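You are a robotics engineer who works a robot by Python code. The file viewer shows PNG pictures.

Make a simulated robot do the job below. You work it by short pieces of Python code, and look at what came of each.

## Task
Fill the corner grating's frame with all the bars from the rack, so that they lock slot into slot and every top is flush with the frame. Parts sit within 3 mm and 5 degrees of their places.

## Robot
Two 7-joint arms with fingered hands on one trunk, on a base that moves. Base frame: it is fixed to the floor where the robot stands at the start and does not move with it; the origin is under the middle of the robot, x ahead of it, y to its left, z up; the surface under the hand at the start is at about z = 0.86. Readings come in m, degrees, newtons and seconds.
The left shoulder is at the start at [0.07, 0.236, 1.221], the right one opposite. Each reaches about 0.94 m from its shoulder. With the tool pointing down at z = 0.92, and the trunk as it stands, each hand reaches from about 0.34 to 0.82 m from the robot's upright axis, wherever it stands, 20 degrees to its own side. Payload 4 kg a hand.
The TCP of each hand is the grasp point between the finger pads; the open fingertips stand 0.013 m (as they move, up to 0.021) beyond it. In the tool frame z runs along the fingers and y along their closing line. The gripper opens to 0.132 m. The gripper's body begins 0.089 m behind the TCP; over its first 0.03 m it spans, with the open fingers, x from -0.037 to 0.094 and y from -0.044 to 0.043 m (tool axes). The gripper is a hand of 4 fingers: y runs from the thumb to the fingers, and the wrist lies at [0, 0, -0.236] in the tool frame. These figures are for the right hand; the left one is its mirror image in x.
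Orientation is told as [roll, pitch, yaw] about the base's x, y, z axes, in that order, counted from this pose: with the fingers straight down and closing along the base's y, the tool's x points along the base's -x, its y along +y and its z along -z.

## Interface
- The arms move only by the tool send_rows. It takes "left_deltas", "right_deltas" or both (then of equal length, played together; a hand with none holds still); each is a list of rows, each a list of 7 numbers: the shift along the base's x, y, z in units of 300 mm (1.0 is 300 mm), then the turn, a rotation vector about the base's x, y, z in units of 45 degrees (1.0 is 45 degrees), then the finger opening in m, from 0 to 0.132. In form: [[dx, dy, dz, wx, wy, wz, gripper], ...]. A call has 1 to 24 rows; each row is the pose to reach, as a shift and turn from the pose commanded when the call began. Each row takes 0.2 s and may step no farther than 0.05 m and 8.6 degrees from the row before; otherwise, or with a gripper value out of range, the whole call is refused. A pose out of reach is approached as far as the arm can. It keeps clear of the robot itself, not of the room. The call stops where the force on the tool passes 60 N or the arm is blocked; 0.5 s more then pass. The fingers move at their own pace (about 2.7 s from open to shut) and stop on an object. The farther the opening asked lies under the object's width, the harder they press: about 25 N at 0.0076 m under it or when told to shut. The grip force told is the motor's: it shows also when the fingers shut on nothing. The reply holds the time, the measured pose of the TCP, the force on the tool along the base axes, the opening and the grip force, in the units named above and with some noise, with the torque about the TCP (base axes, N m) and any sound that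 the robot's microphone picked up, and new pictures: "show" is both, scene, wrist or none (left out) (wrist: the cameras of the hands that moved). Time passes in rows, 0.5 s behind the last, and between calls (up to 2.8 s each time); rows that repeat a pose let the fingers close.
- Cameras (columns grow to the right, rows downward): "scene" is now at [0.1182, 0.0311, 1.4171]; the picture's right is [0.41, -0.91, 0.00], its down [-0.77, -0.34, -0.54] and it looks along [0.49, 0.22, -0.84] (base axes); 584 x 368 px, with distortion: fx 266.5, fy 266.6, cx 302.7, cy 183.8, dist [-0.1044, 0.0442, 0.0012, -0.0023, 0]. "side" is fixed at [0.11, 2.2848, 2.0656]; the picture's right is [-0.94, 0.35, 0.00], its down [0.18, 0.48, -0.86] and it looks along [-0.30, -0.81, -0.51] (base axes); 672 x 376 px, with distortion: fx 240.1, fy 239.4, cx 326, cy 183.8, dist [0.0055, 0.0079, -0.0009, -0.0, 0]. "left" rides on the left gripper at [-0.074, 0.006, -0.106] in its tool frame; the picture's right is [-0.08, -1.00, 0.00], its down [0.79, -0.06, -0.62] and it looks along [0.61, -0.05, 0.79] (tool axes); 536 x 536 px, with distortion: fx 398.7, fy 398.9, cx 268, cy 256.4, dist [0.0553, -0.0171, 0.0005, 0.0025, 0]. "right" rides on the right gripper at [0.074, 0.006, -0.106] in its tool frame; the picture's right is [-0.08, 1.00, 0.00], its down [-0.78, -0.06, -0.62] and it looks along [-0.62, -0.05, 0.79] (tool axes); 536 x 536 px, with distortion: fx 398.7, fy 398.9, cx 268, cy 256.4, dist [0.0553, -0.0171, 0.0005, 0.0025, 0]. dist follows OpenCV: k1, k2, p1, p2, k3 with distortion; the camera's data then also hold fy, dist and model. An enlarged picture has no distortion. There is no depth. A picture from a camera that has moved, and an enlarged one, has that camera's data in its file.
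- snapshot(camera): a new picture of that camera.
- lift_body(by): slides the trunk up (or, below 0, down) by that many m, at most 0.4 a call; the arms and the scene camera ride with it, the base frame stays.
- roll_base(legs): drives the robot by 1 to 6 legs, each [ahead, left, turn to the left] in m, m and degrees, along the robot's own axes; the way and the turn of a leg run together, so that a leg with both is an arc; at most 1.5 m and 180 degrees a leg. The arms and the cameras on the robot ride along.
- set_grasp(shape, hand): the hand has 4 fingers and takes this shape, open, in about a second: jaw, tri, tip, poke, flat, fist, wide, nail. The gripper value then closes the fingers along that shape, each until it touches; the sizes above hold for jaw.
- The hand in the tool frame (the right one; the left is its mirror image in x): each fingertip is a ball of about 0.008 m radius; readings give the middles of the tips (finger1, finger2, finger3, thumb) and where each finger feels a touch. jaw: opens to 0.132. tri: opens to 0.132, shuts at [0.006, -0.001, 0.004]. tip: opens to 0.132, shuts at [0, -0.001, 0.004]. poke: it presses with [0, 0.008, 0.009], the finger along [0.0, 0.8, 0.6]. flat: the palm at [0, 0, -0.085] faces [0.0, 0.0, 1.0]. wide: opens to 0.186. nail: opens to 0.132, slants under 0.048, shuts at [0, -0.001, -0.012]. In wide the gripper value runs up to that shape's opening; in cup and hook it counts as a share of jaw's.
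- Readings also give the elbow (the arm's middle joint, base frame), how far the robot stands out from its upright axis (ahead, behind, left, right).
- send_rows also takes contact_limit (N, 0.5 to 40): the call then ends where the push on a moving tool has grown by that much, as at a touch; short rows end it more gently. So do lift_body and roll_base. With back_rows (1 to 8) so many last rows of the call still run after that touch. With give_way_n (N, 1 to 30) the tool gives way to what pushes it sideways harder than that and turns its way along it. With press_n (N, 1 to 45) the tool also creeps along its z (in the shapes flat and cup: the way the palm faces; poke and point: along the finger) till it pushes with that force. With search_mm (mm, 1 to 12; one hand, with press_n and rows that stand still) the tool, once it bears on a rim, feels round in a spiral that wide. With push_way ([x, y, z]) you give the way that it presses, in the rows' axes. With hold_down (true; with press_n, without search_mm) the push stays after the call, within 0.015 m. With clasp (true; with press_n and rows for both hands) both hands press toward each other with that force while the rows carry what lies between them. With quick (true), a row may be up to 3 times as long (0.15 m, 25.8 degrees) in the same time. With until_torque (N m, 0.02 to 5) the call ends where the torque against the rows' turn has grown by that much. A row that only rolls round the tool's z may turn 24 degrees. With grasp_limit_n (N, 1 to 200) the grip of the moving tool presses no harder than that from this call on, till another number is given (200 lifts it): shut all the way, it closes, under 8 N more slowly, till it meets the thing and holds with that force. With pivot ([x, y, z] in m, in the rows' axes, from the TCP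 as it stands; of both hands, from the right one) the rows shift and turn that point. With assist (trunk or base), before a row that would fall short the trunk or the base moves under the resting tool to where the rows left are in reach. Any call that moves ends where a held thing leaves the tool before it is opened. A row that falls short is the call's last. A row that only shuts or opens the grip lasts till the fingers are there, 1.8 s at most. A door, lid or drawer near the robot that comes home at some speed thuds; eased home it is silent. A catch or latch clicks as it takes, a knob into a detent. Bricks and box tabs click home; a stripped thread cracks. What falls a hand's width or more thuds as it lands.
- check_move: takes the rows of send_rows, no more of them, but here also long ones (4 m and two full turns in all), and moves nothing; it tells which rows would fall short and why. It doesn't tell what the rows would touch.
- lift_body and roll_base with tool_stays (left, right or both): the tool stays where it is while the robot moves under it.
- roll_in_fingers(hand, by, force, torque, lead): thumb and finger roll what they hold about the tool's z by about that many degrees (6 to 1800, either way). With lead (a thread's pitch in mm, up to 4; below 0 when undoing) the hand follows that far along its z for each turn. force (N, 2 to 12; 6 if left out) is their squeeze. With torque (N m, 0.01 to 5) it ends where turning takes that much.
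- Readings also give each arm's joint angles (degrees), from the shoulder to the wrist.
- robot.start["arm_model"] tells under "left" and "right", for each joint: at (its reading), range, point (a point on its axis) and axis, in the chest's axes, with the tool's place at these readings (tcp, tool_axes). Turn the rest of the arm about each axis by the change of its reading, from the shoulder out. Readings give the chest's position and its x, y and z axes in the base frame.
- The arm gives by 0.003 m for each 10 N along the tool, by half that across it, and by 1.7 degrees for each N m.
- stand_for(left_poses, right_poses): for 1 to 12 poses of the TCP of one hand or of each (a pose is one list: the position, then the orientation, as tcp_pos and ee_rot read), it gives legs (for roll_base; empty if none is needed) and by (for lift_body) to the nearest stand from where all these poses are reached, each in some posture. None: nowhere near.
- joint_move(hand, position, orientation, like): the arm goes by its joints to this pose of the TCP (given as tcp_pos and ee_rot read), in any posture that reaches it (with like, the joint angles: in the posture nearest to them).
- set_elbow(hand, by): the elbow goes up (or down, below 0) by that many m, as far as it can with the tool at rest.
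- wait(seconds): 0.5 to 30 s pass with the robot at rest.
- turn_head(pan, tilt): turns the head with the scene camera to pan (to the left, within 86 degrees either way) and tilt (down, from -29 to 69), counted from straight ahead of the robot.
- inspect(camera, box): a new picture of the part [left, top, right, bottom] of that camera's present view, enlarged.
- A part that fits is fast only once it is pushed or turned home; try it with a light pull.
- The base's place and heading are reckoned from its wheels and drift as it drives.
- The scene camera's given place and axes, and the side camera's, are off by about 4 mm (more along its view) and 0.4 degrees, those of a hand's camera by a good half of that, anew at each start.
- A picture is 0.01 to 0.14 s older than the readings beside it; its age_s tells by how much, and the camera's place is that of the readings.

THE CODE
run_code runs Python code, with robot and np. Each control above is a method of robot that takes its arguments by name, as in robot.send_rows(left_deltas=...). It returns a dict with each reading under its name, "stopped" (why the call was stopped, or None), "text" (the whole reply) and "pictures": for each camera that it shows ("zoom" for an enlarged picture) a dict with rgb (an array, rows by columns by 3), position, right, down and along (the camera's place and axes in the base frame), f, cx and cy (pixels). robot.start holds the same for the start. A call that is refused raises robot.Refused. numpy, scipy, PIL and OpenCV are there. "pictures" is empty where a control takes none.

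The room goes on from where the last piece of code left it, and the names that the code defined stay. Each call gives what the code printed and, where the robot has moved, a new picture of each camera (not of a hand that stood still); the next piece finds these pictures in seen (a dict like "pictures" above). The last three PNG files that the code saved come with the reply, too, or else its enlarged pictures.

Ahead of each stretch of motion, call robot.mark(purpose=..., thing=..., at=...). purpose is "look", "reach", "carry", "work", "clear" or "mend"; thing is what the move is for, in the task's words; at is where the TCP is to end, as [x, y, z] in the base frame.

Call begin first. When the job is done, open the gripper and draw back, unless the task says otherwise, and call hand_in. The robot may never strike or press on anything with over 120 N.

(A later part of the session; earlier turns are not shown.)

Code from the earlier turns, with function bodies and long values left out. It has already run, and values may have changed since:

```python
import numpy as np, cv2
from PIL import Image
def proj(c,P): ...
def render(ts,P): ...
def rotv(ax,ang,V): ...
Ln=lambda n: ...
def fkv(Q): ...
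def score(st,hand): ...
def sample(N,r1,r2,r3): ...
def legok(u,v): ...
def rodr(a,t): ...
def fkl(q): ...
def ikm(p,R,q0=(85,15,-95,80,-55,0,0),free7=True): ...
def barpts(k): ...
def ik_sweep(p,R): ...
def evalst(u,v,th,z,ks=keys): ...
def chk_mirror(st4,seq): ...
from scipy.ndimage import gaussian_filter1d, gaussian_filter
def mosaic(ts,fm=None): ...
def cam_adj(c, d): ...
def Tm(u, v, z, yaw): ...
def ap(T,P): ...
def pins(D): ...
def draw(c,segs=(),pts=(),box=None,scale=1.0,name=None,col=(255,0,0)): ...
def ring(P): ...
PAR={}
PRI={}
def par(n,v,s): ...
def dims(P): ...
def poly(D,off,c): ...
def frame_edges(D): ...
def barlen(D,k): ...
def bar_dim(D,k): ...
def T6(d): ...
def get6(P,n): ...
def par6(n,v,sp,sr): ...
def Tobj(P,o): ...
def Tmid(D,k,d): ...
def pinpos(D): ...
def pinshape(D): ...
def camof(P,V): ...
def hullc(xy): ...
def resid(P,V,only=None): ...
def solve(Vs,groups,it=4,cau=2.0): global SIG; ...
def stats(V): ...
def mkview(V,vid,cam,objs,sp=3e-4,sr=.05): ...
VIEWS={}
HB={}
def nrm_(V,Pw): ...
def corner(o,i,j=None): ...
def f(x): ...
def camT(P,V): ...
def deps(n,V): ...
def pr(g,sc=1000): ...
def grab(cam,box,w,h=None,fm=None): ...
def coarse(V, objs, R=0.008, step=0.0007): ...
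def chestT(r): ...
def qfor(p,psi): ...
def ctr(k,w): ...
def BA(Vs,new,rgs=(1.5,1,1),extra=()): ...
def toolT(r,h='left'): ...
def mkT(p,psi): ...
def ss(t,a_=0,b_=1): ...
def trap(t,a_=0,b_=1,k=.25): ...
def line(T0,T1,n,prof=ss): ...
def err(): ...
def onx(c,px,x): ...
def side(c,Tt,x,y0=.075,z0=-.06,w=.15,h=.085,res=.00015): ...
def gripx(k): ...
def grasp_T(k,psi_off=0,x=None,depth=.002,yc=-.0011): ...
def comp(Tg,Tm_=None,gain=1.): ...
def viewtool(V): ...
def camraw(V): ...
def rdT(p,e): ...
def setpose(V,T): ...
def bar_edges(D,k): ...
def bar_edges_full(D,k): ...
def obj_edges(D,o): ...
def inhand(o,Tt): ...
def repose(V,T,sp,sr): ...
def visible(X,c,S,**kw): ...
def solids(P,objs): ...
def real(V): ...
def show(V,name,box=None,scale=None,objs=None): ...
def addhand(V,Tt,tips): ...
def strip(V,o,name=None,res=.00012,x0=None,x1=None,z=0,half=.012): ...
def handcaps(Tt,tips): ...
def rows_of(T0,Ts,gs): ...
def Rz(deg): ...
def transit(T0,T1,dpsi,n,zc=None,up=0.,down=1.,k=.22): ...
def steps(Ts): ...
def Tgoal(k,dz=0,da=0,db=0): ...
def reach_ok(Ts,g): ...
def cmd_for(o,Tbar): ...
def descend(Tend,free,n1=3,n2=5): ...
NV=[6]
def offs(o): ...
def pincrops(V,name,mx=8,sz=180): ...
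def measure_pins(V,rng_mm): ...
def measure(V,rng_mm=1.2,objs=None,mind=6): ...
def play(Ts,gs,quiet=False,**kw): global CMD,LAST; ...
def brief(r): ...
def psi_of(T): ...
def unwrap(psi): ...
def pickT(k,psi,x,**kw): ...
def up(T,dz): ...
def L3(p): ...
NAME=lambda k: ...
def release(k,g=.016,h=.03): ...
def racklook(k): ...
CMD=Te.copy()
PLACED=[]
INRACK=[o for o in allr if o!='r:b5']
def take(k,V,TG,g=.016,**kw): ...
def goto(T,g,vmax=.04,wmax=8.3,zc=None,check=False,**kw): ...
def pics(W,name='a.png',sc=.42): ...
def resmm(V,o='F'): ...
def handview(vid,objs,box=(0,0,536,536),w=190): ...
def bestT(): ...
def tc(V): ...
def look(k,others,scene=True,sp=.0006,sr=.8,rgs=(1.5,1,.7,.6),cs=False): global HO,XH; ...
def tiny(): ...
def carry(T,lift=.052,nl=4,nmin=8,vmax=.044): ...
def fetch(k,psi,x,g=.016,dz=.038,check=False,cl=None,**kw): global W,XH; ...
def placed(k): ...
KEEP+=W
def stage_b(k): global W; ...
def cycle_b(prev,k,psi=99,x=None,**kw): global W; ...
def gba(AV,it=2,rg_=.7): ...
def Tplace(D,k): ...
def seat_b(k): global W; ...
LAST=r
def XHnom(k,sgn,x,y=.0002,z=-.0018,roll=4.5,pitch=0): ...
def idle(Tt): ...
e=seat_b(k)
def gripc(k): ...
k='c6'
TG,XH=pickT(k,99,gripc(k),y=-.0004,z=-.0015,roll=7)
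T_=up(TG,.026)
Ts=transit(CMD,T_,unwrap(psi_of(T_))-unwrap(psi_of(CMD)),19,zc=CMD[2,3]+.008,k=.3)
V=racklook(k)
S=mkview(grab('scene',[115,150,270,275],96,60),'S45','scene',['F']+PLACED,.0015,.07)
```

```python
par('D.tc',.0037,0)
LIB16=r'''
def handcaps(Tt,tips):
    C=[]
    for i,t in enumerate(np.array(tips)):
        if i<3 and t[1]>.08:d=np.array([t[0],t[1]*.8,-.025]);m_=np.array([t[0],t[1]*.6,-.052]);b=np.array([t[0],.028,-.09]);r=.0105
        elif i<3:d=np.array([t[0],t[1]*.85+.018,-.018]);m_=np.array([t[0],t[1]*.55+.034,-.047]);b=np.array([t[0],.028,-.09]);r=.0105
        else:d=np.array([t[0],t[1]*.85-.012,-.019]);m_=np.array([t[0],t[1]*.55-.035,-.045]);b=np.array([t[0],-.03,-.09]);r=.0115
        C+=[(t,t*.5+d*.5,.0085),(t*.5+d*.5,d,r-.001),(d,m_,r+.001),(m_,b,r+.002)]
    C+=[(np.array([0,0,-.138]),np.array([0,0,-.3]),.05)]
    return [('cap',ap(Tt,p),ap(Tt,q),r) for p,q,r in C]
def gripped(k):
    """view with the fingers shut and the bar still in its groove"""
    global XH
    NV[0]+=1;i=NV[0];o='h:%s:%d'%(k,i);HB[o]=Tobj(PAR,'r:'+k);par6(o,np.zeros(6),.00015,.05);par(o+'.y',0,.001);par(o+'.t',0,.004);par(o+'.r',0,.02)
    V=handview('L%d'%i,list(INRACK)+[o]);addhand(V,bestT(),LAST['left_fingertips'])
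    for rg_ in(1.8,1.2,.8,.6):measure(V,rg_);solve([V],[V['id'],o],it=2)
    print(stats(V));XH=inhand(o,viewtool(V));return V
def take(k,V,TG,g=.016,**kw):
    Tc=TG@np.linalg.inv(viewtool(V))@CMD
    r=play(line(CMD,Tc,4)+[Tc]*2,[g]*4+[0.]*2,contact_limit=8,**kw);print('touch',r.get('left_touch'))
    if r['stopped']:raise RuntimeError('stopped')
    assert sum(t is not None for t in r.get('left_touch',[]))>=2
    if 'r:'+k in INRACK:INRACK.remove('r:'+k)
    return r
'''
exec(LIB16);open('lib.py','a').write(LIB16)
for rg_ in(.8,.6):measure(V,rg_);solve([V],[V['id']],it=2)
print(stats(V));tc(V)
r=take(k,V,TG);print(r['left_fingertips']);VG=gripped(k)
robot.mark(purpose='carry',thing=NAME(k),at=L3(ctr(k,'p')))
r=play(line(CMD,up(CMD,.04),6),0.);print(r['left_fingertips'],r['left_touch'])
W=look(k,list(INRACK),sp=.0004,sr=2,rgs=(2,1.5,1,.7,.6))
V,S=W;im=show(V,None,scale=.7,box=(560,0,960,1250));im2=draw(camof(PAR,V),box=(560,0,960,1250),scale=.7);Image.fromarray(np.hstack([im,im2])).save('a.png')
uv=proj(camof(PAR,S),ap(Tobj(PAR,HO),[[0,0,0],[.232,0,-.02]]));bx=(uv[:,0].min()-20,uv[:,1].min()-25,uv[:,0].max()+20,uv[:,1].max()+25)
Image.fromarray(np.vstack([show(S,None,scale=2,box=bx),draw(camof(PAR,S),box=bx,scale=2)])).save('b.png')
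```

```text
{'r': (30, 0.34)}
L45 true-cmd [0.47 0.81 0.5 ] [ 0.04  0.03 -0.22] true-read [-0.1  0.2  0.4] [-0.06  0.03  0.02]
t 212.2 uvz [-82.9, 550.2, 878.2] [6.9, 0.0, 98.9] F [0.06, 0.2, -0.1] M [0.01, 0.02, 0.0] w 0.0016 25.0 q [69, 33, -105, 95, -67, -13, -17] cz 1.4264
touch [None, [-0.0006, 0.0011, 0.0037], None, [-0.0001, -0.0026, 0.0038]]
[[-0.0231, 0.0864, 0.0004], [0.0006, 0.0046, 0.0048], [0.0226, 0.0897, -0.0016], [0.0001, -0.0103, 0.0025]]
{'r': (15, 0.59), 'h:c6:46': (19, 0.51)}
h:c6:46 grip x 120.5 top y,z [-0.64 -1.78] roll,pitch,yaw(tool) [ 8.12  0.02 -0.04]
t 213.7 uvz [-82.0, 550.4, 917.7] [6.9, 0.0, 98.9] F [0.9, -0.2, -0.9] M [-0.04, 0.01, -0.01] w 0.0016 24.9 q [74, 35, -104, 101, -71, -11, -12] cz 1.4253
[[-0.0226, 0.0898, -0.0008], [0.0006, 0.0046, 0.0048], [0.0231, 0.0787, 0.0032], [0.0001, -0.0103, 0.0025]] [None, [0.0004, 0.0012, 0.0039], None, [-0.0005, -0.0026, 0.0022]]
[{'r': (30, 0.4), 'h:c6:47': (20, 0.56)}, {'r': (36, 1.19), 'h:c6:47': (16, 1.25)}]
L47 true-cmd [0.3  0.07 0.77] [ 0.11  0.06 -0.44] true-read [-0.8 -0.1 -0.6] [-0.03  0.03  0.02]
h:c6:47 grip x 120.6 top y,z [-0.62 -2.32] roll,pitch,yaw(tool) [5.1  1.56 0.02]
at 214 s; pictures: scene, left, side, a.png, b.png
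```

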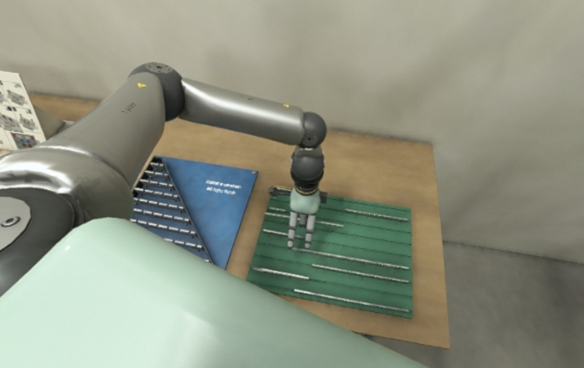

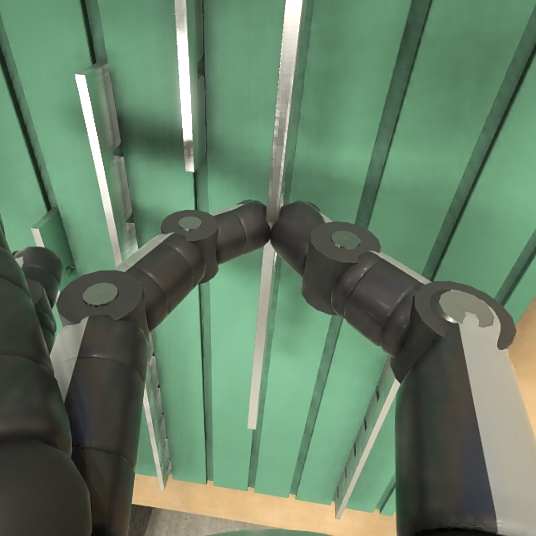

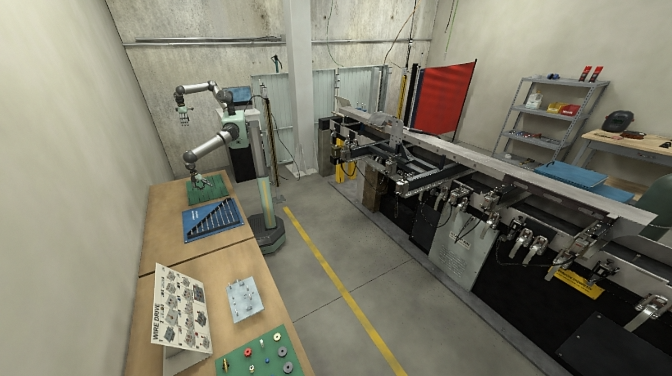

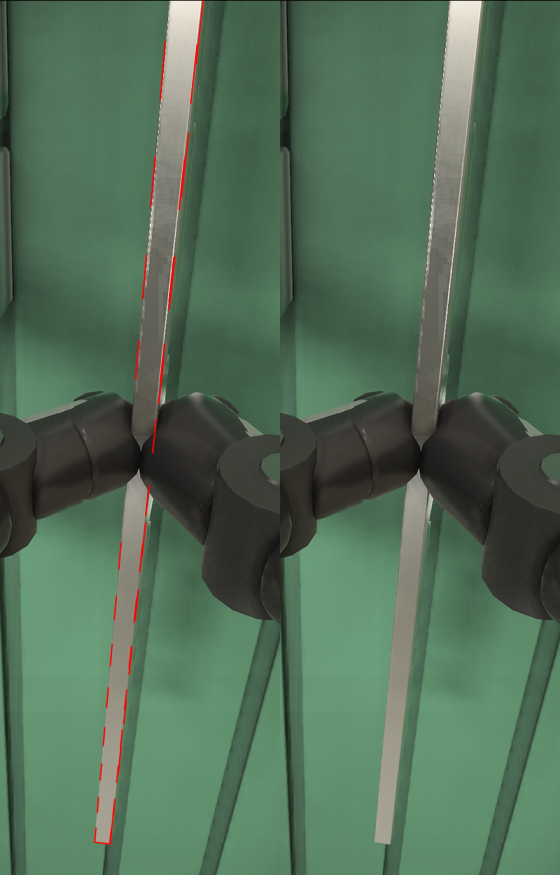

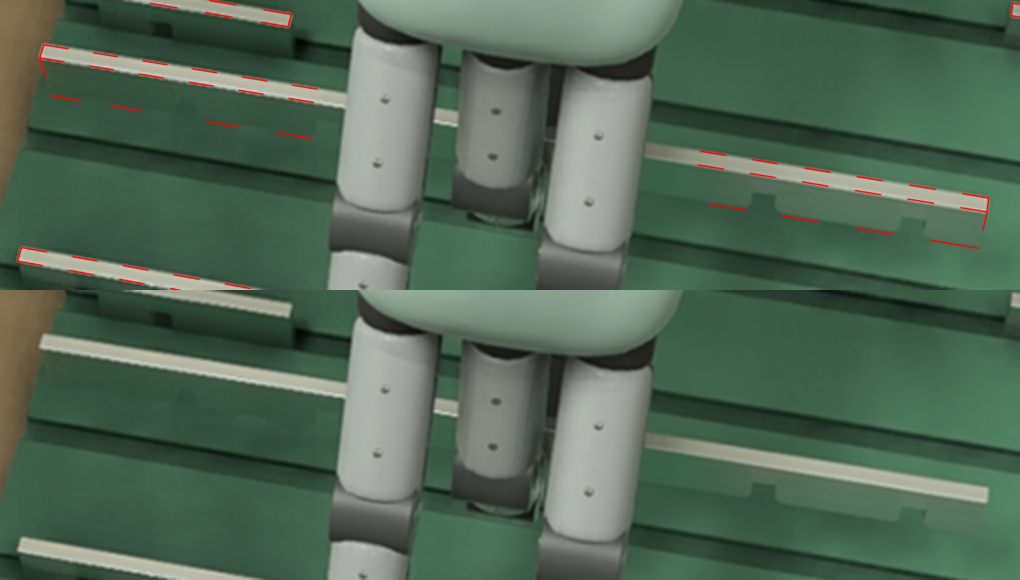

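```python
LIB17=r'''
_me1=globals().get('_me1') or measure
def measure(V,rng_mm=1.2,objs=None,mind=6):
    _me1(V,rng_mm,objs,mind)
    for o in list(V['M']):
        if o[:3]=='h:c' and (objs is None or o in objs):
            m_=V['M'][o];low=m_[:,0]>3
            if V['cam']=='left':m_=m_[~low]
            else:m_[low,3]*=2
            if len(m_):V['M'][o]=m_
            else:V['M'].pop(o)
def offc(o):
    k=o.split(':')[1];D=dims(PAR);L=barlen(D,k);X=np.linalg.inv(Tgoal(k))@Tobj(PAR,o);Pn=np.array([[0,0,0],[L,0,0],[0,0,-.01],[L,0,-.01],[0,0,-.02],[L,0,-.02]]);e=(ap(X,Pn)-Pn)*1e3
    print(o,'along(bottom) %.2f | across top %.2f %.2f mid %.2f %.2f | up %.2f %.2f'%(e[4:,0].mean(),e[0,1],e[1,1],e[2,1],e[3,1],e[0,2],e[1,2]));return e
def lookc(k,scene=True,cs=False,sr=1.5,rgs=(2.5,1.5,1,.7,.6)):
    global XH,HO
    NV[0]+=1;i=NV[0];o='h:%s:%d'%(k,i);HB[o]=bestT()@XH;par6(o,np.zeros(6),.0003,sr);par(o+'.y',0,.0007);par(o+'.r',0,np.radians(.7));tips=LAST['left_fingertips'];others=['F']+PLACED
    V=handview('L%d'%i,others+[o]);addhand(V,bestT(),tips);W=[V]
    if cs:coarse(V,others,R=.0045,step=.0004)
    for rg_ in(2,1.2):measure(V,rg_,others);solve([V],[V['id']],it=2)
    HB[o]=viewtool(V)@XH
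    # wide search for the droop and the skew, on the hand picture
    c=camof(PAR,V);g=gaussian_filter(V['rgb'].astype(np.float32).mean(2),1.5);gy,gx=np.gradient(g);D=dims(PAR);E=bar_edges(D,k);S=solids(PAR,['x:'+V['id']]);best=(-1,0,0)
    Xs=[p0+np.linspace(.15,.85,n)[:,None]*(p1-p0) for (p0,p1),n in zip(E,(30,30,8,8))];Ds=np.vstack([np.tile(p1-p0,(len(x),1))/np.linalg.norm(p1-p0) for (p0,p1),x in zip(E,Xs)]);Xs=np.vstack(Xs)
    Xw=ap(HB[o],Xs);v=(((Xw-c['position'])@c['along'])>.04);v[v]=visible(Xw[v],c['position'],S);Xs=Xs[v];Ds=Ds[v]
    for s_ in np.arange(-5,5.01,.1):
        for t_ in np.arange(-2,2.01,.1):
            T=HB[o]@Tmid(D,k,np.r_[0,0,0,0,np.radians([s_,t_])]);uv=proj(c,ap(T,Xs));d=proj(c,ap(T,Xs+Ds*1e-3))-uv;d/=np.linalg.norm(d,axis=1)[:,None];uv=uv.astype(np.float32)[None]
            sc_=np.sqrt(np.abs(-cv2.remap(gx,uv[...,0],uv[...,1],1)[0]*d[:,1]+cv2.remap(gy,uv[...,0],uv[...,1],1)[0]*d[:,0])).sum()-.15*s_*s_
            if sc_>best[0]:best=(sc_,s_,t_)
    PAR[o+'.s'],PAR[o+'.t']=np.radians(best[1:])
    if scene:
        sn=robot.snapshot(camera='scene')['pictures']['scene'];X=ap(HB[o],[[0,0,0],[barlen(dims(PAR),k),0,0]]);uv=proj(sn,X)
        lo_=np.maximum(uv.min(0)-[30,30],0);hi_=np.minimum(np.maximum(uv.max(0)+[60,10],lo_+[96,60]),[584,368])
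        S=mkview(grab('scene',[*lo_,*hi_],96,60),'S%d'%i,'scene',others+[o],.0015,.07);addhand(S,viewtool(V),tips);coarse(S,others,R=.0045,step=.0005);W.append(S)
    for rg_ in rgs[1:]:
        for U in W:measure(U,rg_)
        solve(W,[U['id'] for U in W]+[o],it=2)
    print([stats(U) for U in W]);tc(V);XH=inhand(o,viewtool(V));HO=o;KEEP.extend(W)
    return W
'''
exec(LIB17);open('lib.py','a').write(LIB17)
par(HO+'.r',np.radians(1),np.radians(1))
for rg_ in(1,.7):
    for U in W:measure(U,rg_,mind=3)
    solve(W,[U['id'] for U in W]+[HO],it=2)
XH=inhand(HO,viewtool(W[0]));print([stats(U) for U in W])
r=goto(Tgoal(k,.032)@np.linalg.inv(XH),0.,vmax=.036,wmax=6.5,zc=CMD[2,3]+.012);print(r['left_fingertips'])
W=lookc(k,cs=True);e=offc(HO);pics(W,sc=.5)
```

```text
h:c6:47 grip x 120.5 top y,z [-0.63 -2.33] roll,pitch,yaw(tool) [ 8.32  1.49 -0.01]
[{'r': (30, 0.47), 'h:c6:47': (15, 0.61)}, {'r': (36, 1.16), 'h:c6:47': (18, 0.89)}]
t 218.6 uvz [-521.2, 469.1, 920.4] [8.1, -1.4, -171.4] F [-0.1, 0.0, -1.1] M [0.03, -0.04, 0.03] w 0.0016 25.2 q [59, 100, -103, 102, -46, 5, 13] cz 1.4189
[[-0.0226, 0.0898, -0.0008], [0.0006, 0.0046, 0.0048], [0.0231, 0.0787, 0.0032], [0.0001, -0.0103, 0.0025]]
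[{'F': (18, 0.37), 'p': (78, 0.46), 'h:c6:48': (15, 0.97), 'pins': (4, 1.05)}, {'F': (59, 0.59), 'p': (106, 0.41), 'h:c6:48': (13, 0.69), 'pins': (20, 0.48)}]
L48 true-cmd [-0.42 -0.31  0.14] [ 0.15  0.25 -0.42] true-read [ 0.4  1.  -0.5] [0.06 0.02 0.01]
h:c6:48 grip x 120.4 top y,z [-0.72 -2.63] roll,pitch,yaw(tool) [7.77 1.74 0.03]
h:c6:48 along(bottom) 0.02 | across top 1.45 -0.31 mid 1.39 -0.36 | up 31.60 33.21
at 219 s; pictures: scene, left, side, a.png
```

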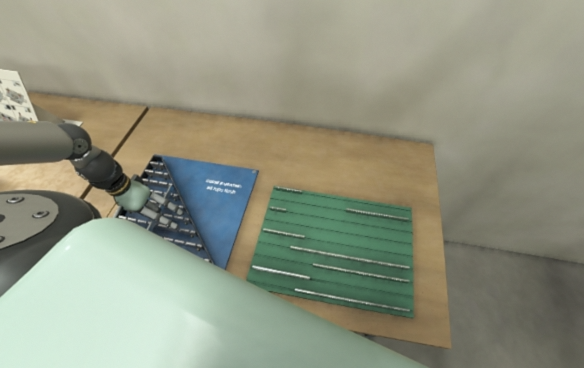

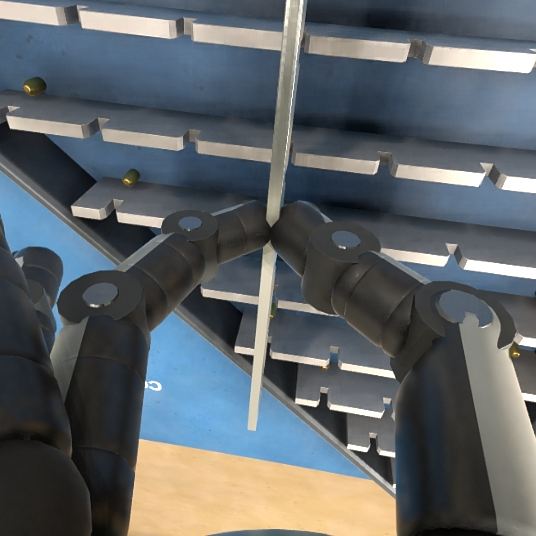

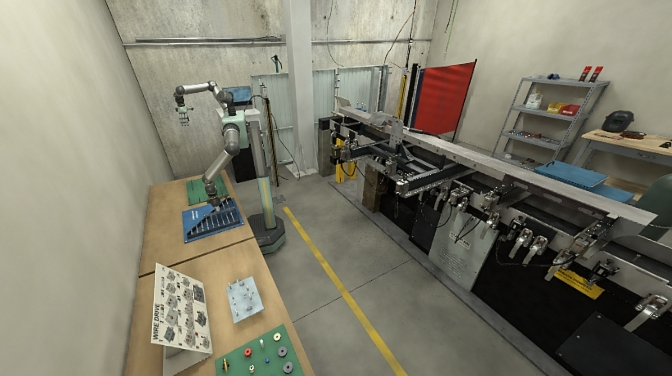

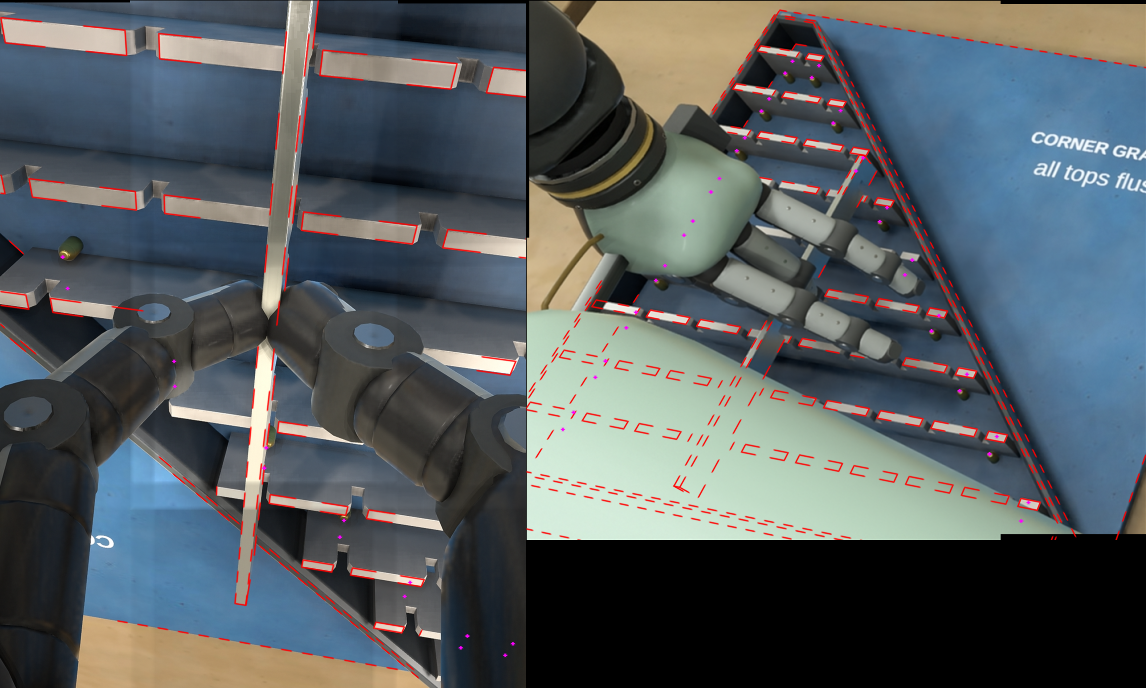

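```python
def Tplace(D,k):
    n=int(k[1]);T=np.eye(4);g=D['p']-D['le']
    if k[0]=='b':T[:3,3]=[g,(10-n)*D['p']+D['v1'],.030]
    else:T[:3,:3]=[[0,-1,0],[1,0,0],[0,0,1]];T[:3,3]=[(10-n)*D['p']-.00045,g+D['v1'],.030]
    return T
def stage_c(k,dz=.0135):
    global W
    r=play(descend(cmd_for(HO,Tgoal(k,dz)),.005,3,4),0.0,contact_limit=5)
    W=lookc(k,scene=False);e=offc(HO);tiny();return e
e=stage_c(k);print(LAST['left_fingertips'])
```

```text
t 220.5 uvz [-518.9, 470.3, 901.2] [8.1, -1.6, -170.9] F [-1.2, 0.9, -2.0] M [0.01, -0.02, 0.01] w 0.0016 24.9 q [58, 98, -105, 100, -42, 5, 14] cz 1.4189
[{'F': (15, 0.28), 'p': (76, 0.49), 'h:c6:49': (15, 1.03), 'pins': (2, 0.68)}]
L49 true-cmd [ 0.41 -0.15  0.21] [ 0.46 -0.09 -0.35] true-read [-1.   0.  -0.2] [ 0.18 -0.    0.01]
h:c6:49 grip x 120.4 top y,z [-0.71 -2.67] roll,pitch,yaw(tool) [7.7  1.74 0.06]
h:c6:49 along(bottom) 0.23 | across top -0.90 -0.74 mid -0.98 -0.81 | up 12.94 14.21
[[-0.0226, 0.0898, -0.0008], [0.0006, 0.0046, 0.0048], [0.0231, 0.0787, 0.0032], [0.0001, -0.0103, 0.0025]]
at 221 s; pictures: scene, left, side
```

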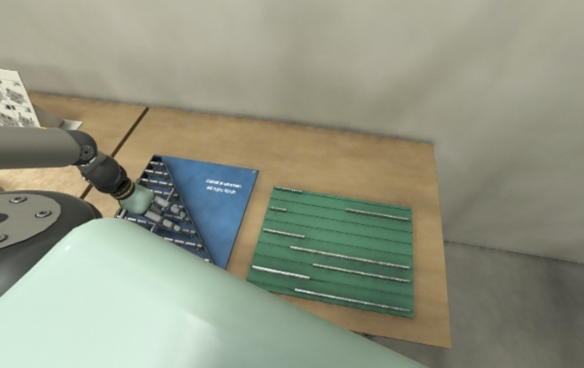

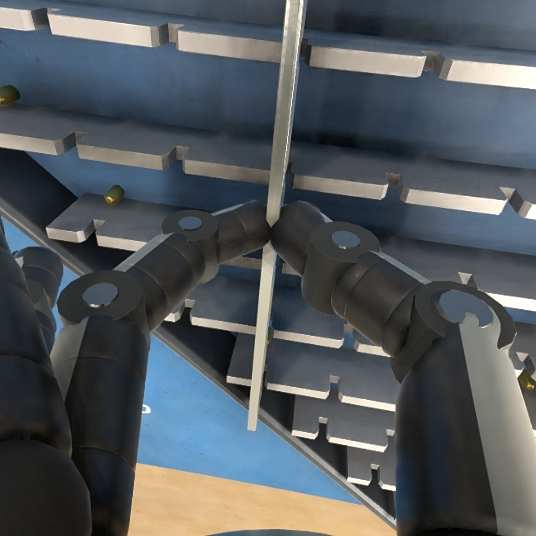

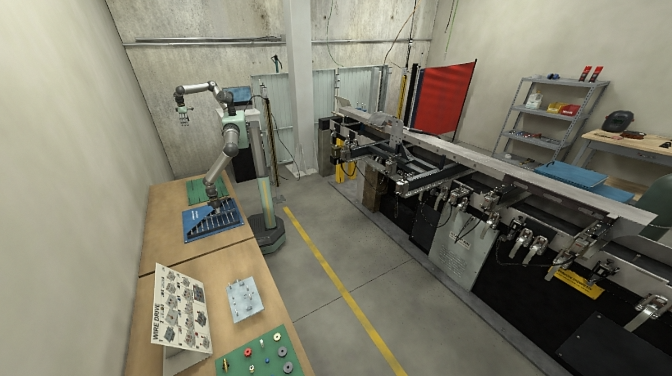

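```python
def seat_c(k,lim=10):
    global W
    Te=cmd_for(HO,Tgoal(k,-.001,da=-.0003))
    r=play(descend(Te,.001,2,4),0.0,contact_limit=lim);print(r['left_fingertips'],r.get('left_touch'))
    W=lookc(k,scene=False);e=offc(HO);tiny();return e
e=seat_c(k)
```

```text
t 222.2 uvz [-520.7, 471.4, 886.8] [7.8, -2.0, -170.8] F [0.9, 0.8, 0.8] M [-0.13, -0.04, 0.02] w 0.0016 25.1 q [56, 96, -106, 98, -41, 5, 14] cz 1.4189
[[-0.0226, 0.0898, -0.0008], [0.0006, 0.0046, 0.0048], [0.0231, 0.0787, 0.0032], [0.0001, -0.0103, 0.0025]] [None, [0.0004, 0.0017, 0.0039], [0.0229, 0.0766, 0.0102], [-0.0003, -0.0037, 0.0024]]
[{'F': (12, 0.14), 'p': (68, 0.53), 'h:c6:50': (15, 0.91), 'pins': (2, 0.33)}]
L50 true-cmd [0.73 0.04 1.49] [ 0.19 -0.18 -0.27] true-read [ 0.  -1.   0.9] [-0.    0.01 -0.04]
h:c6:50 grip x 120.4 top y,z [-0.71 -2.77] roll,pitch,yaw(tool) [7.62 2.07 0.23]
h:c6:50 along(bottom) 0.22 | across top 0.13 -0.10 mid 0.10 -0.13 | up 0.22 0.53
at 222 s; pictures: scene, left, side
```

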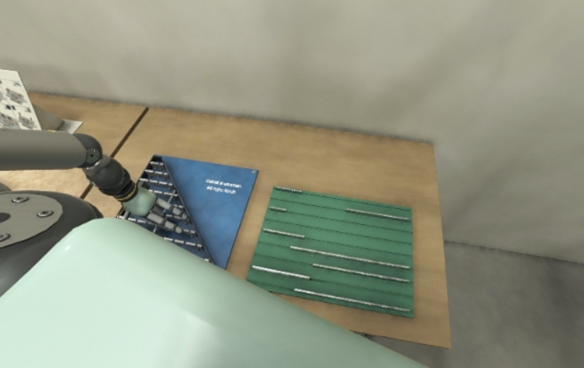

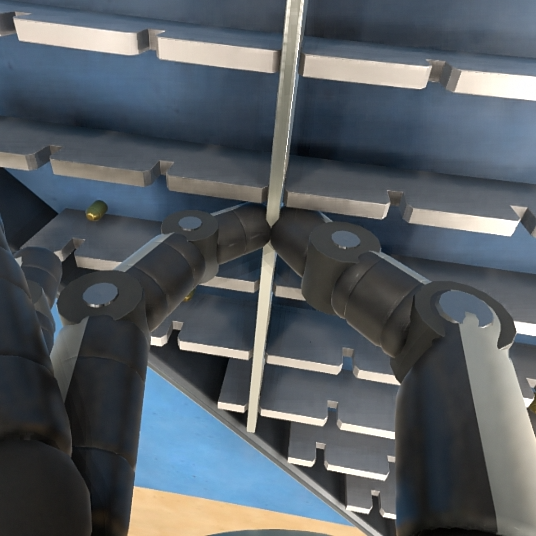

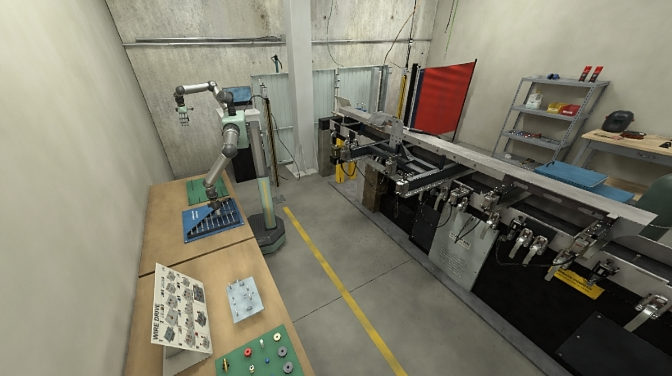

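```python
LIB18=r'''
def fetch_c(k,psi=99,x=None,g=.016,check=False,pitch=0,g0=None):
    global XH,W
    TG,XH=pickT(k,psi,gripc(k) if x is None else x,y=-.0006,z=-.0015,roll=7.5,pitch=pitch);robot.mark(purpose='reach',thing=NAME(k),at=L3(TG[:3,3]))
    r=goto(up(TG,.026),g,zc=CMD[2,3]+.008,check=check);assert not r['stopped']
    V=racklook(k);KEEP.append(V);assert np.linalg.norm(viewtool(V)[:3,3]-CMD[:3,3])<.004
    r=take(k,V,TG,g);X0=XH.copy();gripped(k)
    T=Tgoal(k,.032)@np.linalg.inv(XH);robot.mark(purpose='carry',thing=NAME(k),at=L3(up(T,-.032)[:3,3]))
    r=carry(T,lift=.05);assert not r['stopped'];print(r['left_fingertips'])
    W=lookc(k,cs=True,sr=2.5);e=offc(HO);return e
'''
exec(LIB18);open('lib.py','a').write(LIB18)
tiny();release('c6',g=.016)
k='c9';e=fetch_c(k);pics(W,sc=.45)
```

```text
t 224.7 uvz [-520.9, 468.7, 916.6] [7.7, -2.0, -170.8] F [-0.4, 0.9, -0.6] M [0.04, -0.02, -0.01] w 0.0174 0.0 q [58, 99, -102, 101, -46, 5, 14] cz 1.4189
t 229.9 uvz [53.9, 476.4, 902.9] [7.5, 0.0, 98.8] F [0.7, 1.6, -0.4] M [-0.01, 0.02, 0.0] w 0.0174 0.0 q [72, 13, -105, 95, -71, -12, 5] cz 1.4195
{'r': (33, 0.52)} true-cmd [-0.16  0.03  0.35] [ 0.05  0.01 -0.33]
t 233.3 uvz [54.4, 475.3, 876.2] [7.4, -0.2, 99.3] F [0.08, -0.06, -0.24] M [-0.01, -0.03, 0.02] w 0.0018 25.1 q [70, 12, -107, 92, -69, -13, 2] cz 1.4195
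touch [None, [-0.0001, 0.002, 0.003], None, [-0.0002, -0.0027, 0.0021]]
{'r': (17, 0.44), 'h:c9:52': (11, 0.16)}
h:c9:52 grip x 166.3 top y,z [-0.54 -1.84] roll,pitch,yaw(tool) [7.39 0.16 0.2 ]
rows 24 [0.049 5.99 ] 
t 239.2 uvz [-629.0, 516.8, 921.3] [7.3, 0.1, -171.1] F [0.4, -0.4, -2.1] M [0.03, -0.03, 0.05] w 0.0017 25.4 q [62, 94, -104, 77, -49, 18, 0] cz 1.4168
[[-0.0233, 0.0796, 0.0027], [0.0005, 0.0075, 0.0046], [0.023, 0.081, 0.0033], [-0.0005, -0.0081, 0.0022]]
[{'F': (27, 0.32), 'p': (62, 0.7), 'h:c9:53': (16, 1.45), 'pins': (4, 0.27)}, {'F': (53, 0.55), 'p': (140, 0.49), 'h:c9:53': (25, 0.95), 'pins': (22, 0.52)}]
L53 true-cmd [0.9  1.24 0.  ] [ 0.15  0.15 -0.49] true-read [ 0.7 -0.  -1.1] [-0.12  0.05 -0.06]
h:c9:53 grip x 166.3 top y,z [-0.36 -1.36] roll,pitch,yaw(tool) [ 6.76 -1.53  0.23]
h:c9:53 along(bottom) 0.74 | across top 0.68 -3.05 mid 0.60 -3.13 | up 35.99 26.92
at 239 s; pictures: scene, left, side, a.png
```

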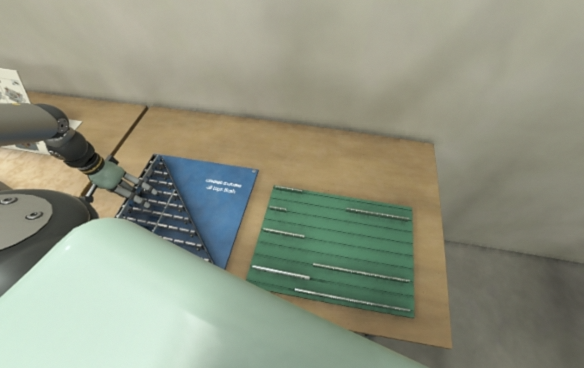

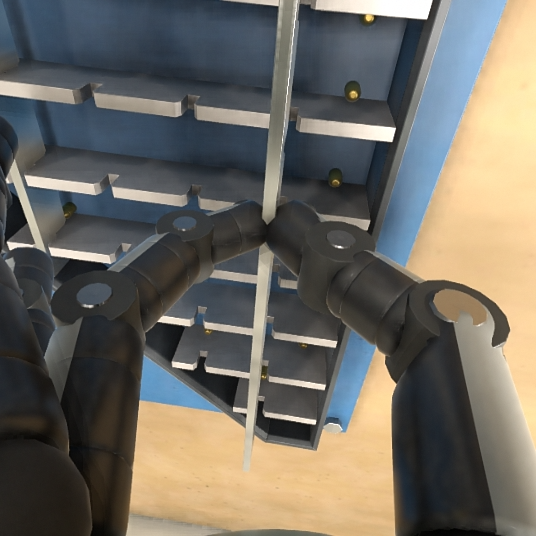

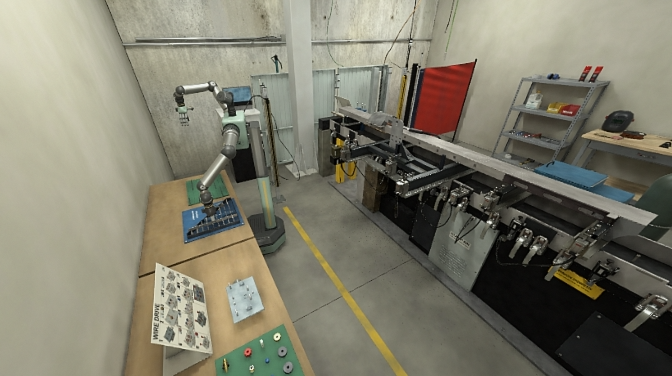

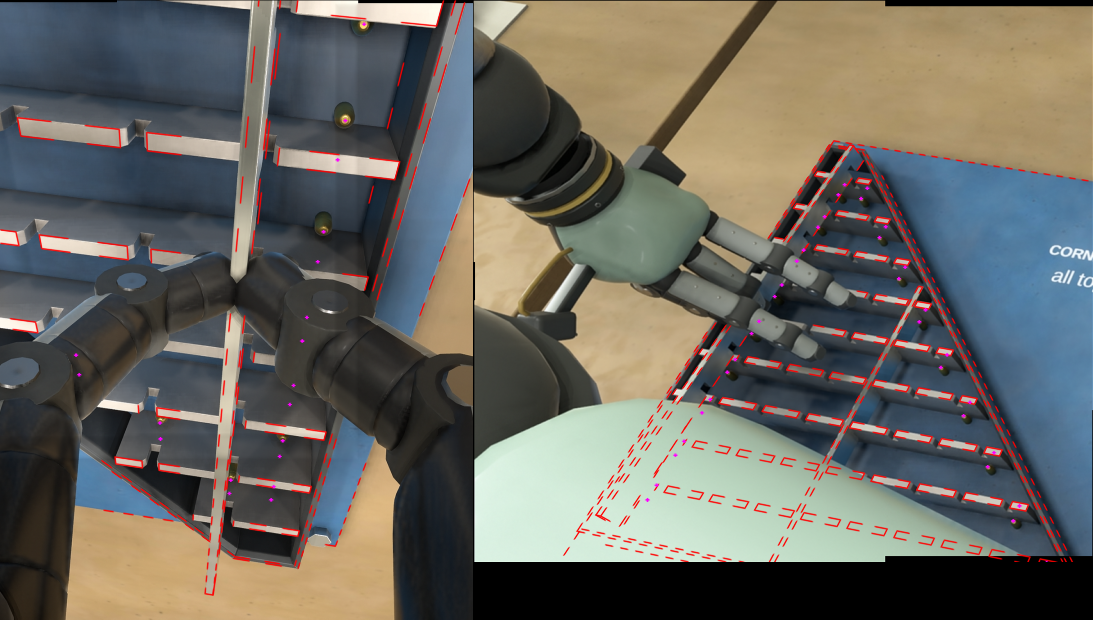

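```python
LIB19=r'''
def search_c(V,o,ys=np.arange(-.003,.00301,.0002)):
    k=o.split(':')[1];c=camof(PAR,V);D=dims(PAR);G=gaussian_filter(V['rgb'].astype(np.float32),(1.3,1.3,0));gy,gx=np.gradient(G,axis=(0,1));E=bar_edges(D,k);S=solids(PAR,['x:'+V['id']])
    Xs=[p0+np.linspace(.04,.96,n)[:,None]*(p1-p0) if n>10 else p0+np.linspace(.25,.75,n)[:,None]*(p1-p0) for (p0,p1),n in zip(E,(60,60,6,6))];eid=np.repeat(range(4),(60,60,6,6));Ds=np.vstack([np.tile(p1-p0,(len(x),1))/np.linalg.norm(p1-p0) for (p0,p1),x in zip(E,Xs)]);Xs=np.vstack(Xs)
    Xw=ap(HB[o],Xs);v=(((Xw-c['position'])@c['along'])>.04);v[v]=visible(Xw[v],c['position'],S);uv=proj(c,Xw);v&=(uv[:,1]>12)&(uv[:,1]<V['rgb'].shape[0]-60);Xs=Xs[v];Ds=Ds[v];eid=eid[v]
    def sc(y_,s_,t_,m):
        T=HB[o]@Tmid(D,k,np.r_[0,y_,0,0,np.radians([s_,t_])]);uv=proj(c,ap(T,Xs[m]));d=proj(c,ap(T,Xs[m]+Ds[m]*1e-3))-uv;d/=np.linalg.norm(d,axis=1)[:,None];uv=uv.astype(np.float32)[None]
        g=-cv2.remap(gx,uv[...,0],uv[...,1],1)[0]*d[:,1:2]+cv2.remap(gy,uv[...,0],uv[...,1],1)[0]*d[:,0:1];return np.sqrt(np.linalg.norm(g,axis=1)).sum()
    s0=0
    for it in range(2):
        _,y0,t0=max((sc(y_,s0,t_,eid<2),y_,t_) for y_ in ys for t_ in np.arange(-2,2.01,.1))
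        if (eid>=2).any():_,s0=max((sc(y0,s_,t0,eid>=2)+.3*sc(y0,s_,t0,eid<2)-.1*s_*s_,s_) for s_ in np.arange(-5,5.01,.07))
    PAR[o+'.y']=y0;PAR[o+'.s'],PAR[o+'.t']=np.radians([s0,t0]);PRI[o+'.y']=(0,.0015)
def lookc(k,scene=True,cs=False,sr=1.5,rgs=(.7,.6,.5)):
    global XH,HO
    NV[0]+=1;i=NV[0];o='h:%s:%d'%(k,i);HB[o]=bestT()@XH;par6(o,np.zeros(6),.0003,sr);par(o+'.r',0,np.radians(.7));tips=LAST['left_fingertips'];others=['F']+PLACED
    V=handview('L%d'%i,others+[o]);addhand(V,bestT(),tips);W=[V]
    if cs:coarse(V,others,R=.0045,step=.0004)
    for rg_ in(2,1.2,.8):measure(V,rg_,others);solve([V],[V['id']],it=2)
    HB[o]=viewtool(V)@XH;search_c(V,o)
    if scene:
        sn=robot.snapshot(camera='scene')['pictures']['scene'];X=ap(HB[o],[[0,0,0],[barlen(dims(PAR),k),0,0]]);uv=proj(sn,X)
        lo_=np.maximum(uv.min(0)-[30,30],0);hi_=np.minimum(np.maximum(uv.max(0)+[60,10],lo_+[96,60]),[584,368])
        S=mkview(grab('scene',[*lo_,*hi_],96,60),'S%d'%i,'scene',others+[o],.0015,.07);addhand(S,viewtool(V),tips);coarse(S,others,R=.0045,step=.0005);W.append(S)
    for rg_ in rgs:
        for U in W:measure(U,rg_ if U is V else 1.2,mind=4)
        solve(W,[U['id'] for U in W]+[o],it=2)
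    print([stats(U) for U in W]);tc(V);XH=inhand(o,viewtool(V));HO=o;KEEP.extend(W)
    return W
def barpic(V,o,name='a.png'):
    k=o.split(':')[1];L=barlen(dims(PAR),k);T=Tobj(PAR,o);c=camof(PAR,V);xs=np.arange(-.012,L+.012,.00028);xs=xs[(ap(T,np.c_[xs,0*xs,0*xs])-c['position'])@c['along']>.07];ys=np.arange(-.008,.008,.00016)
    Xg,Yg=np.meshgrid(xs,ys);im=render([c],ap(T,np.stack([Xg,Yg,0*Xg],-1)));keep=im.any(axis=(0,2))
    for y in(-.00185,.00185):im[int(round((y+.008)/.00016)),((xs>0)&(xs<L)&(np.arange(len(xs))%24<5))]=(255,0,0)
    for x in(0,L):
        j=np.argmin(np.abs(xs-x))
        if abs(xs[j]-x)<.001:im[20:36,j]=(255,0,0);im[64:80,j]=(255,0,0)
    im=im[:,keep]
    if name:Image.fromarray(im).save(name)
    return im
'''
exec(LIB19);open('lib.py','a').write(LIB19)
V,S=W;search_c(V,HO);print(get6(PAR,HO))
for rg_ in(.7,.6,.5):
    for U in W:measure(U,rg_ if U is V else 1.2,mind=4)
    solve(W,[U['id'] for U in W]+[HO],it=2)
print([stats(U) for U in W]);XH=inhand(HO,viewtool(V));e=offc(HO)
im=barpic(V,HO);im=barpic(VIEWS['L52'],'h:c9:52','b.png')
```

```text
[ 5.66800492e-05 -1.20000000e-03 -5.27846195e-04 -1.04979710e-02
 -1.02974426e-02  6.98131701e-03]
[{'F': (27, 0.29), 'p': (61, 0.7), 'h:c9:53': (20, 0.69), 'pins': (4, 0.26)}, {'F': (53, 0.55), 'p': (142, 0.51), 'h:c9:53': (12, 2.79), 'pins': (24, 0.43)}]
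h:c9:53 grip x 166.5 top y,z [ 0.52 -1.05] roll,pitch,yaw(tool) [ 7.21  0.39 -0.14]
h:c9:53 along(bottom) 1.20 | across top -1.68 -2.46 mid -1.68 -2.46 | up 30.30 32.42
at 239 s; pictures: a.png, b.png
```

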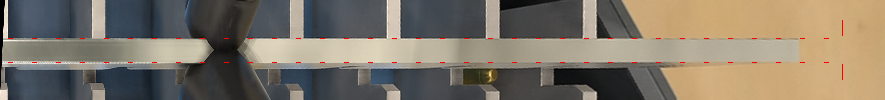

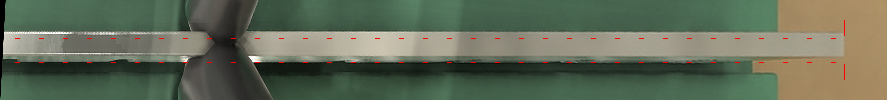

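```python
LIB20=r'''
_sc0=globals().get('_sc0') or search_c
def search_c(V,o,**kw):
    _sc0(V,o,**kw);k=o.split(':')[1];c=camof(PAR,V);D=dims(PAR);L=barlen(D,k);G=gaussian_filter(V['rgb'].astype(np.float32),(1,1,0))
    far=0 if (ap(HB[o],[0,0,0])-c['position'])@c['along']>(ap(HB[o],[L,0,0])-c['position'])@c['along'] else L
    if L<.13:return
    ys=np.r_[np.linspace(-.001,.001,5),-.0042,-.0036,.0036,.0042];out=[]
    for s_ in np.arange(-5,5.01,.04):
        d=get6(PAR,o);d[4]=np.radians(s_);T=HB[o]@Tmid(D,k,d);p=proj(c,ap(T,np.c_[0*ys+far,ys,0*ys]));e=proj(c,ap(T,[far+.001,0,0]))-proj(c,ap(T,[far,0,0]));e=2.5*e/np.linalg.norm(e)
        f=lambda q:cv2.remap(G,q[None,:,0].astype(np.float32),q[None,:,1].astype(np.float32),1)[0]
        g=f(p+e)-f(p-e);out.append((np.linalg.norm(g[:5].mean(0))-.7*np.linalg.norm(g[5:],axis=1).mean()-.4*s_*s_,s_))
    PAR[o+'.s']=np.radians(max(out)[1])
'''
exec(LIB20);open('lib.py','a').write(LIB20)
for ch in 'xzr':PAR[HO+'.'+ch]=0
search_c(V,HO);print(get6(PAR,HO))
for rg_ in(.7,.6,.5):
    for U in W:measure(U,rg_ if U is V else 1.2,mind=3)
    solve(W,[U['id'] for U in W]+[HO],it=2)
print([stats(U) for U in W]);XH=inhand(HO,viewtool(V));e=offc(HO);resmm(V,HO);resmm(S,HO)
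im=barpic(V,HO);uv=proj(camof(PAR,S),ap(Tobj(PAR,HO),[.3395,0,0]));bx=(uv[0]-90,uv[1]-25,uv[0]+50,uv[1]+110)
Image.fromarray(np.hstack([show(S,None,scale=3,box=bx,objs=[HO]),draw(camof(PAR,S),box=bx,scale=3)])).save('b.png')
```

```text
[ 0.         -0.0012      0.          0.          0.03211406  0.00698132]
[{'F': (27, 0.34), 'p': (61, 0.68), 'h:c9:53': (21, 0.73), 'pins': (4, 0.4)}, {'F': (53, 0.56), 'p': (140, 0.48), 'h:c9:53': (25, 0.94), 'pins': (22, 0.53)}]
h:c9:53 grip x 166.2 top y,z [ 0.54 -2.07] roll,pitch,yaw(tool) [ 6.78 -1.82 -0.12]
h:c9:53 along(bottom) 0.76 | across top -1.04 -2.86 mid -1.12 -2.94 | up 37.69 26.77
[(0, 0.07), (0, 0.08), (0, 0.05), (0, 0.1), (0, 0.11), (0, 0.13), (0, 0.14), (0, 0.15), (0, -0.02), (0, -0.05), (1, -0.17), (1, 0.02), (1, -0.14), (1, -0.12), (1, -0.11), (1, -0.09), (1, -0.07), (1, -0.07), (1, -0.06), (1, -0.02), (3, 0.12)]
[(0, 0.11), (0, 0.17), (0, 0.1), (0, 0.15), (0, 0.21), (0, 0.23), (0, 0.25), (0, 0.23), (1, -0.26), (1, -0.22), (1, -0.29), (1, -0.36), (1, -0.21), (1, -0.21), (1, -0.19), (1, -0.19), (3, 0.07), (5, -0.02), (9, 0.29), (10, 0.18), (11, 0.17), (12, 0.24), (13, 0.26), (14, 0.3), (15, 0.27)]
at 239 s; pictures: a.png, b.png
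```

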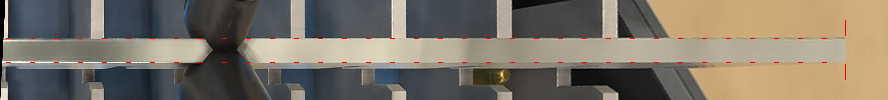

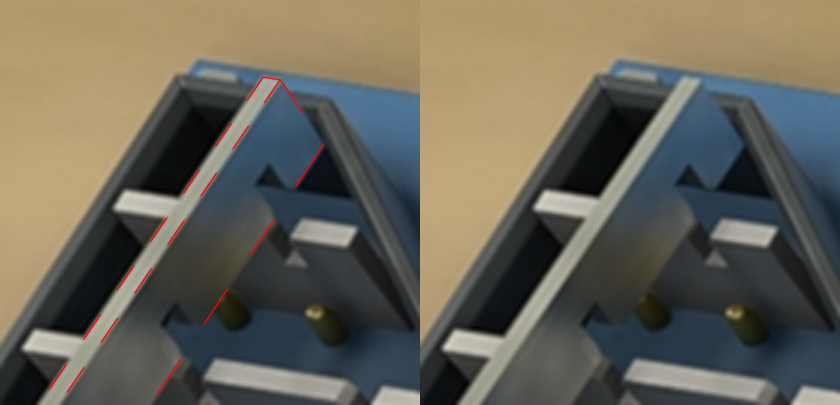

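```python
def gripped(k):
    global XH
    NV[0]+=1;i=NV[0];o='h:%s:%d'%(k,i);HB[o]=Tobj(PAR,'r:'+k);par6(o,np.zeros(6),.00015,.05);par(o+'.t',0,.006);par(o+'.r',0,.01)
    V=handview('L%d'%i,list(INRACK)+[o]);addhand(V,bestT(),LAST['left_fingertips'])
    if INRACK:
        for rg_ in(1.8,1):measure(V,rg_,list(INRACK));solve([V],[V['id']],it=2)
    _sc0(V,o);PAR[o+'.s']=0
    for rg_ in(1.2,.7,.6):measure(V,rg_,mind=4);solve([V],[V['id'],o],it=2)
    print(stats(V));XH=inhand(o,viewtool(V));return V
e=stage_c(k);im=barpic(W[0],HO)
```

```text
t 240.9 uvz [-630.3, 514.4, 902.0] [7.0, 1.8, -170.6] F [0.1, 0.0, -2.6] M [-0.01, 0.03, 0.01] w 0.0017 25.1 q [60, 94, -107, 77, -42, 18, 2] cz 1.4168
[{'F': (24, 0.33), 'p': (59, 0.54), 'h:c9:54': (21, 0.99), 'pins': (4, 0.28)}]
L54 true-cmd [0.91 0.39 1.12] [ 0.12 -0.07 -0.29] true-read [0.  0.2 0.4] [ 0.    0.01 -0.06]
h:c9:54 grip x 166.2 top y,z [ 0.54 -2.36] roll,pitch,yaw(tool) [ 6.64 -3.1  -0.09]
h:c9:54 along(bottom) -1.39 | across top -0.26 0.28 mid -0.32 0.22 | up 18.65 10.98
at 241 s; pictures: scene, left, side, a.png
```

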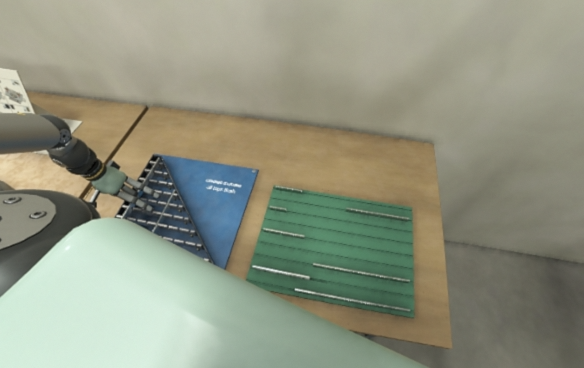

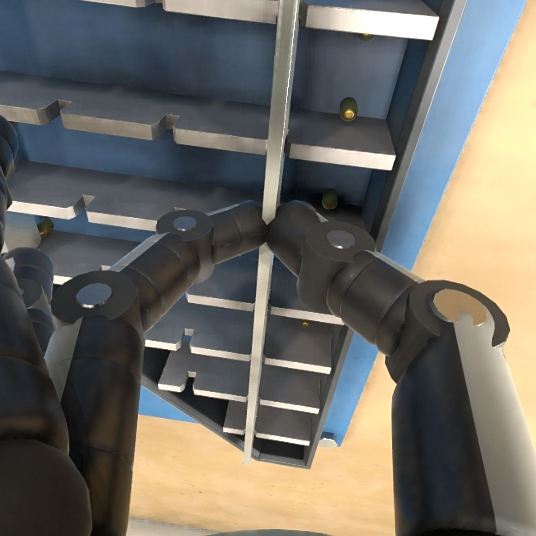

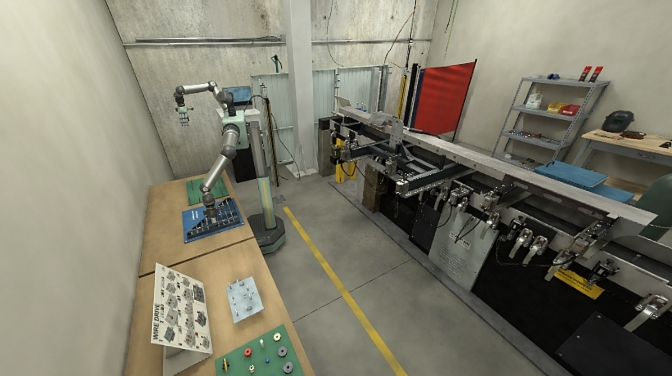

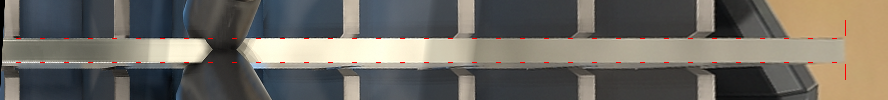

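```python
Te=cmd_for(HO,Tgoal(k,-.001,da=-.0002,db=.0004))
r=play(descend(Te,.0005,3,5),0.0,contact_limit=10);print(r['left_fingertips'],r.get('left_touch'))
W=lookc(k,scene=True);e=offc(HO);im=barpic(W[0],HO)
```

```text
t 242.8 uvz [-631.0, 515.9, 889.6] [7.0, 3.0, -170.7] F [0.0, 1.1, 3.0] M [-0.3, 0.02, 0.02] w 0.0017 25.3 q [59, 93, -109, 76, -38, 18, 4] cz 1.4169
[[-0.0232, 0.0805, 0.004], [0.0005, 0.0075, 0.0046], [0.023, 0.081, 0.0033], [-0.0005, -0.0081, 0.0022]] [[-0.0223, 0.0803, 0.0094], [0.0003, 0.0021, 0.0038], None, [-0.0003, -0.0021, 0.0029]]
[{'F': (23, 0.46), 'p': (56, 0.62), 'h:c9:55': (21, 0.74), 'pins': (2, 0.8)}, {'F': (55, 0.53), 'p': (153, 0.44), 'h:c9:55': (16, 1.87), 'pins': (16, 0.51)}]
L55 true-cmd [0.75 0.04 2.54] [ 0.03 -0.25 -0.19] true-read [ 0.3 -0.2 -1.6] [0.   0.17 0.05]
h:c9:55 grip x 166.2 top y,z [ 0.63 -2.67] roll,pitch,yaw(tool) [ 6.   -1.81  0.  ]
h:c9:55 along(bottom) 0.47 | across top 0.10 0.57 mid -0.05 0.43 | up -2.75 4.37
at 243 s; pictures: scene, left, side, a.png
```

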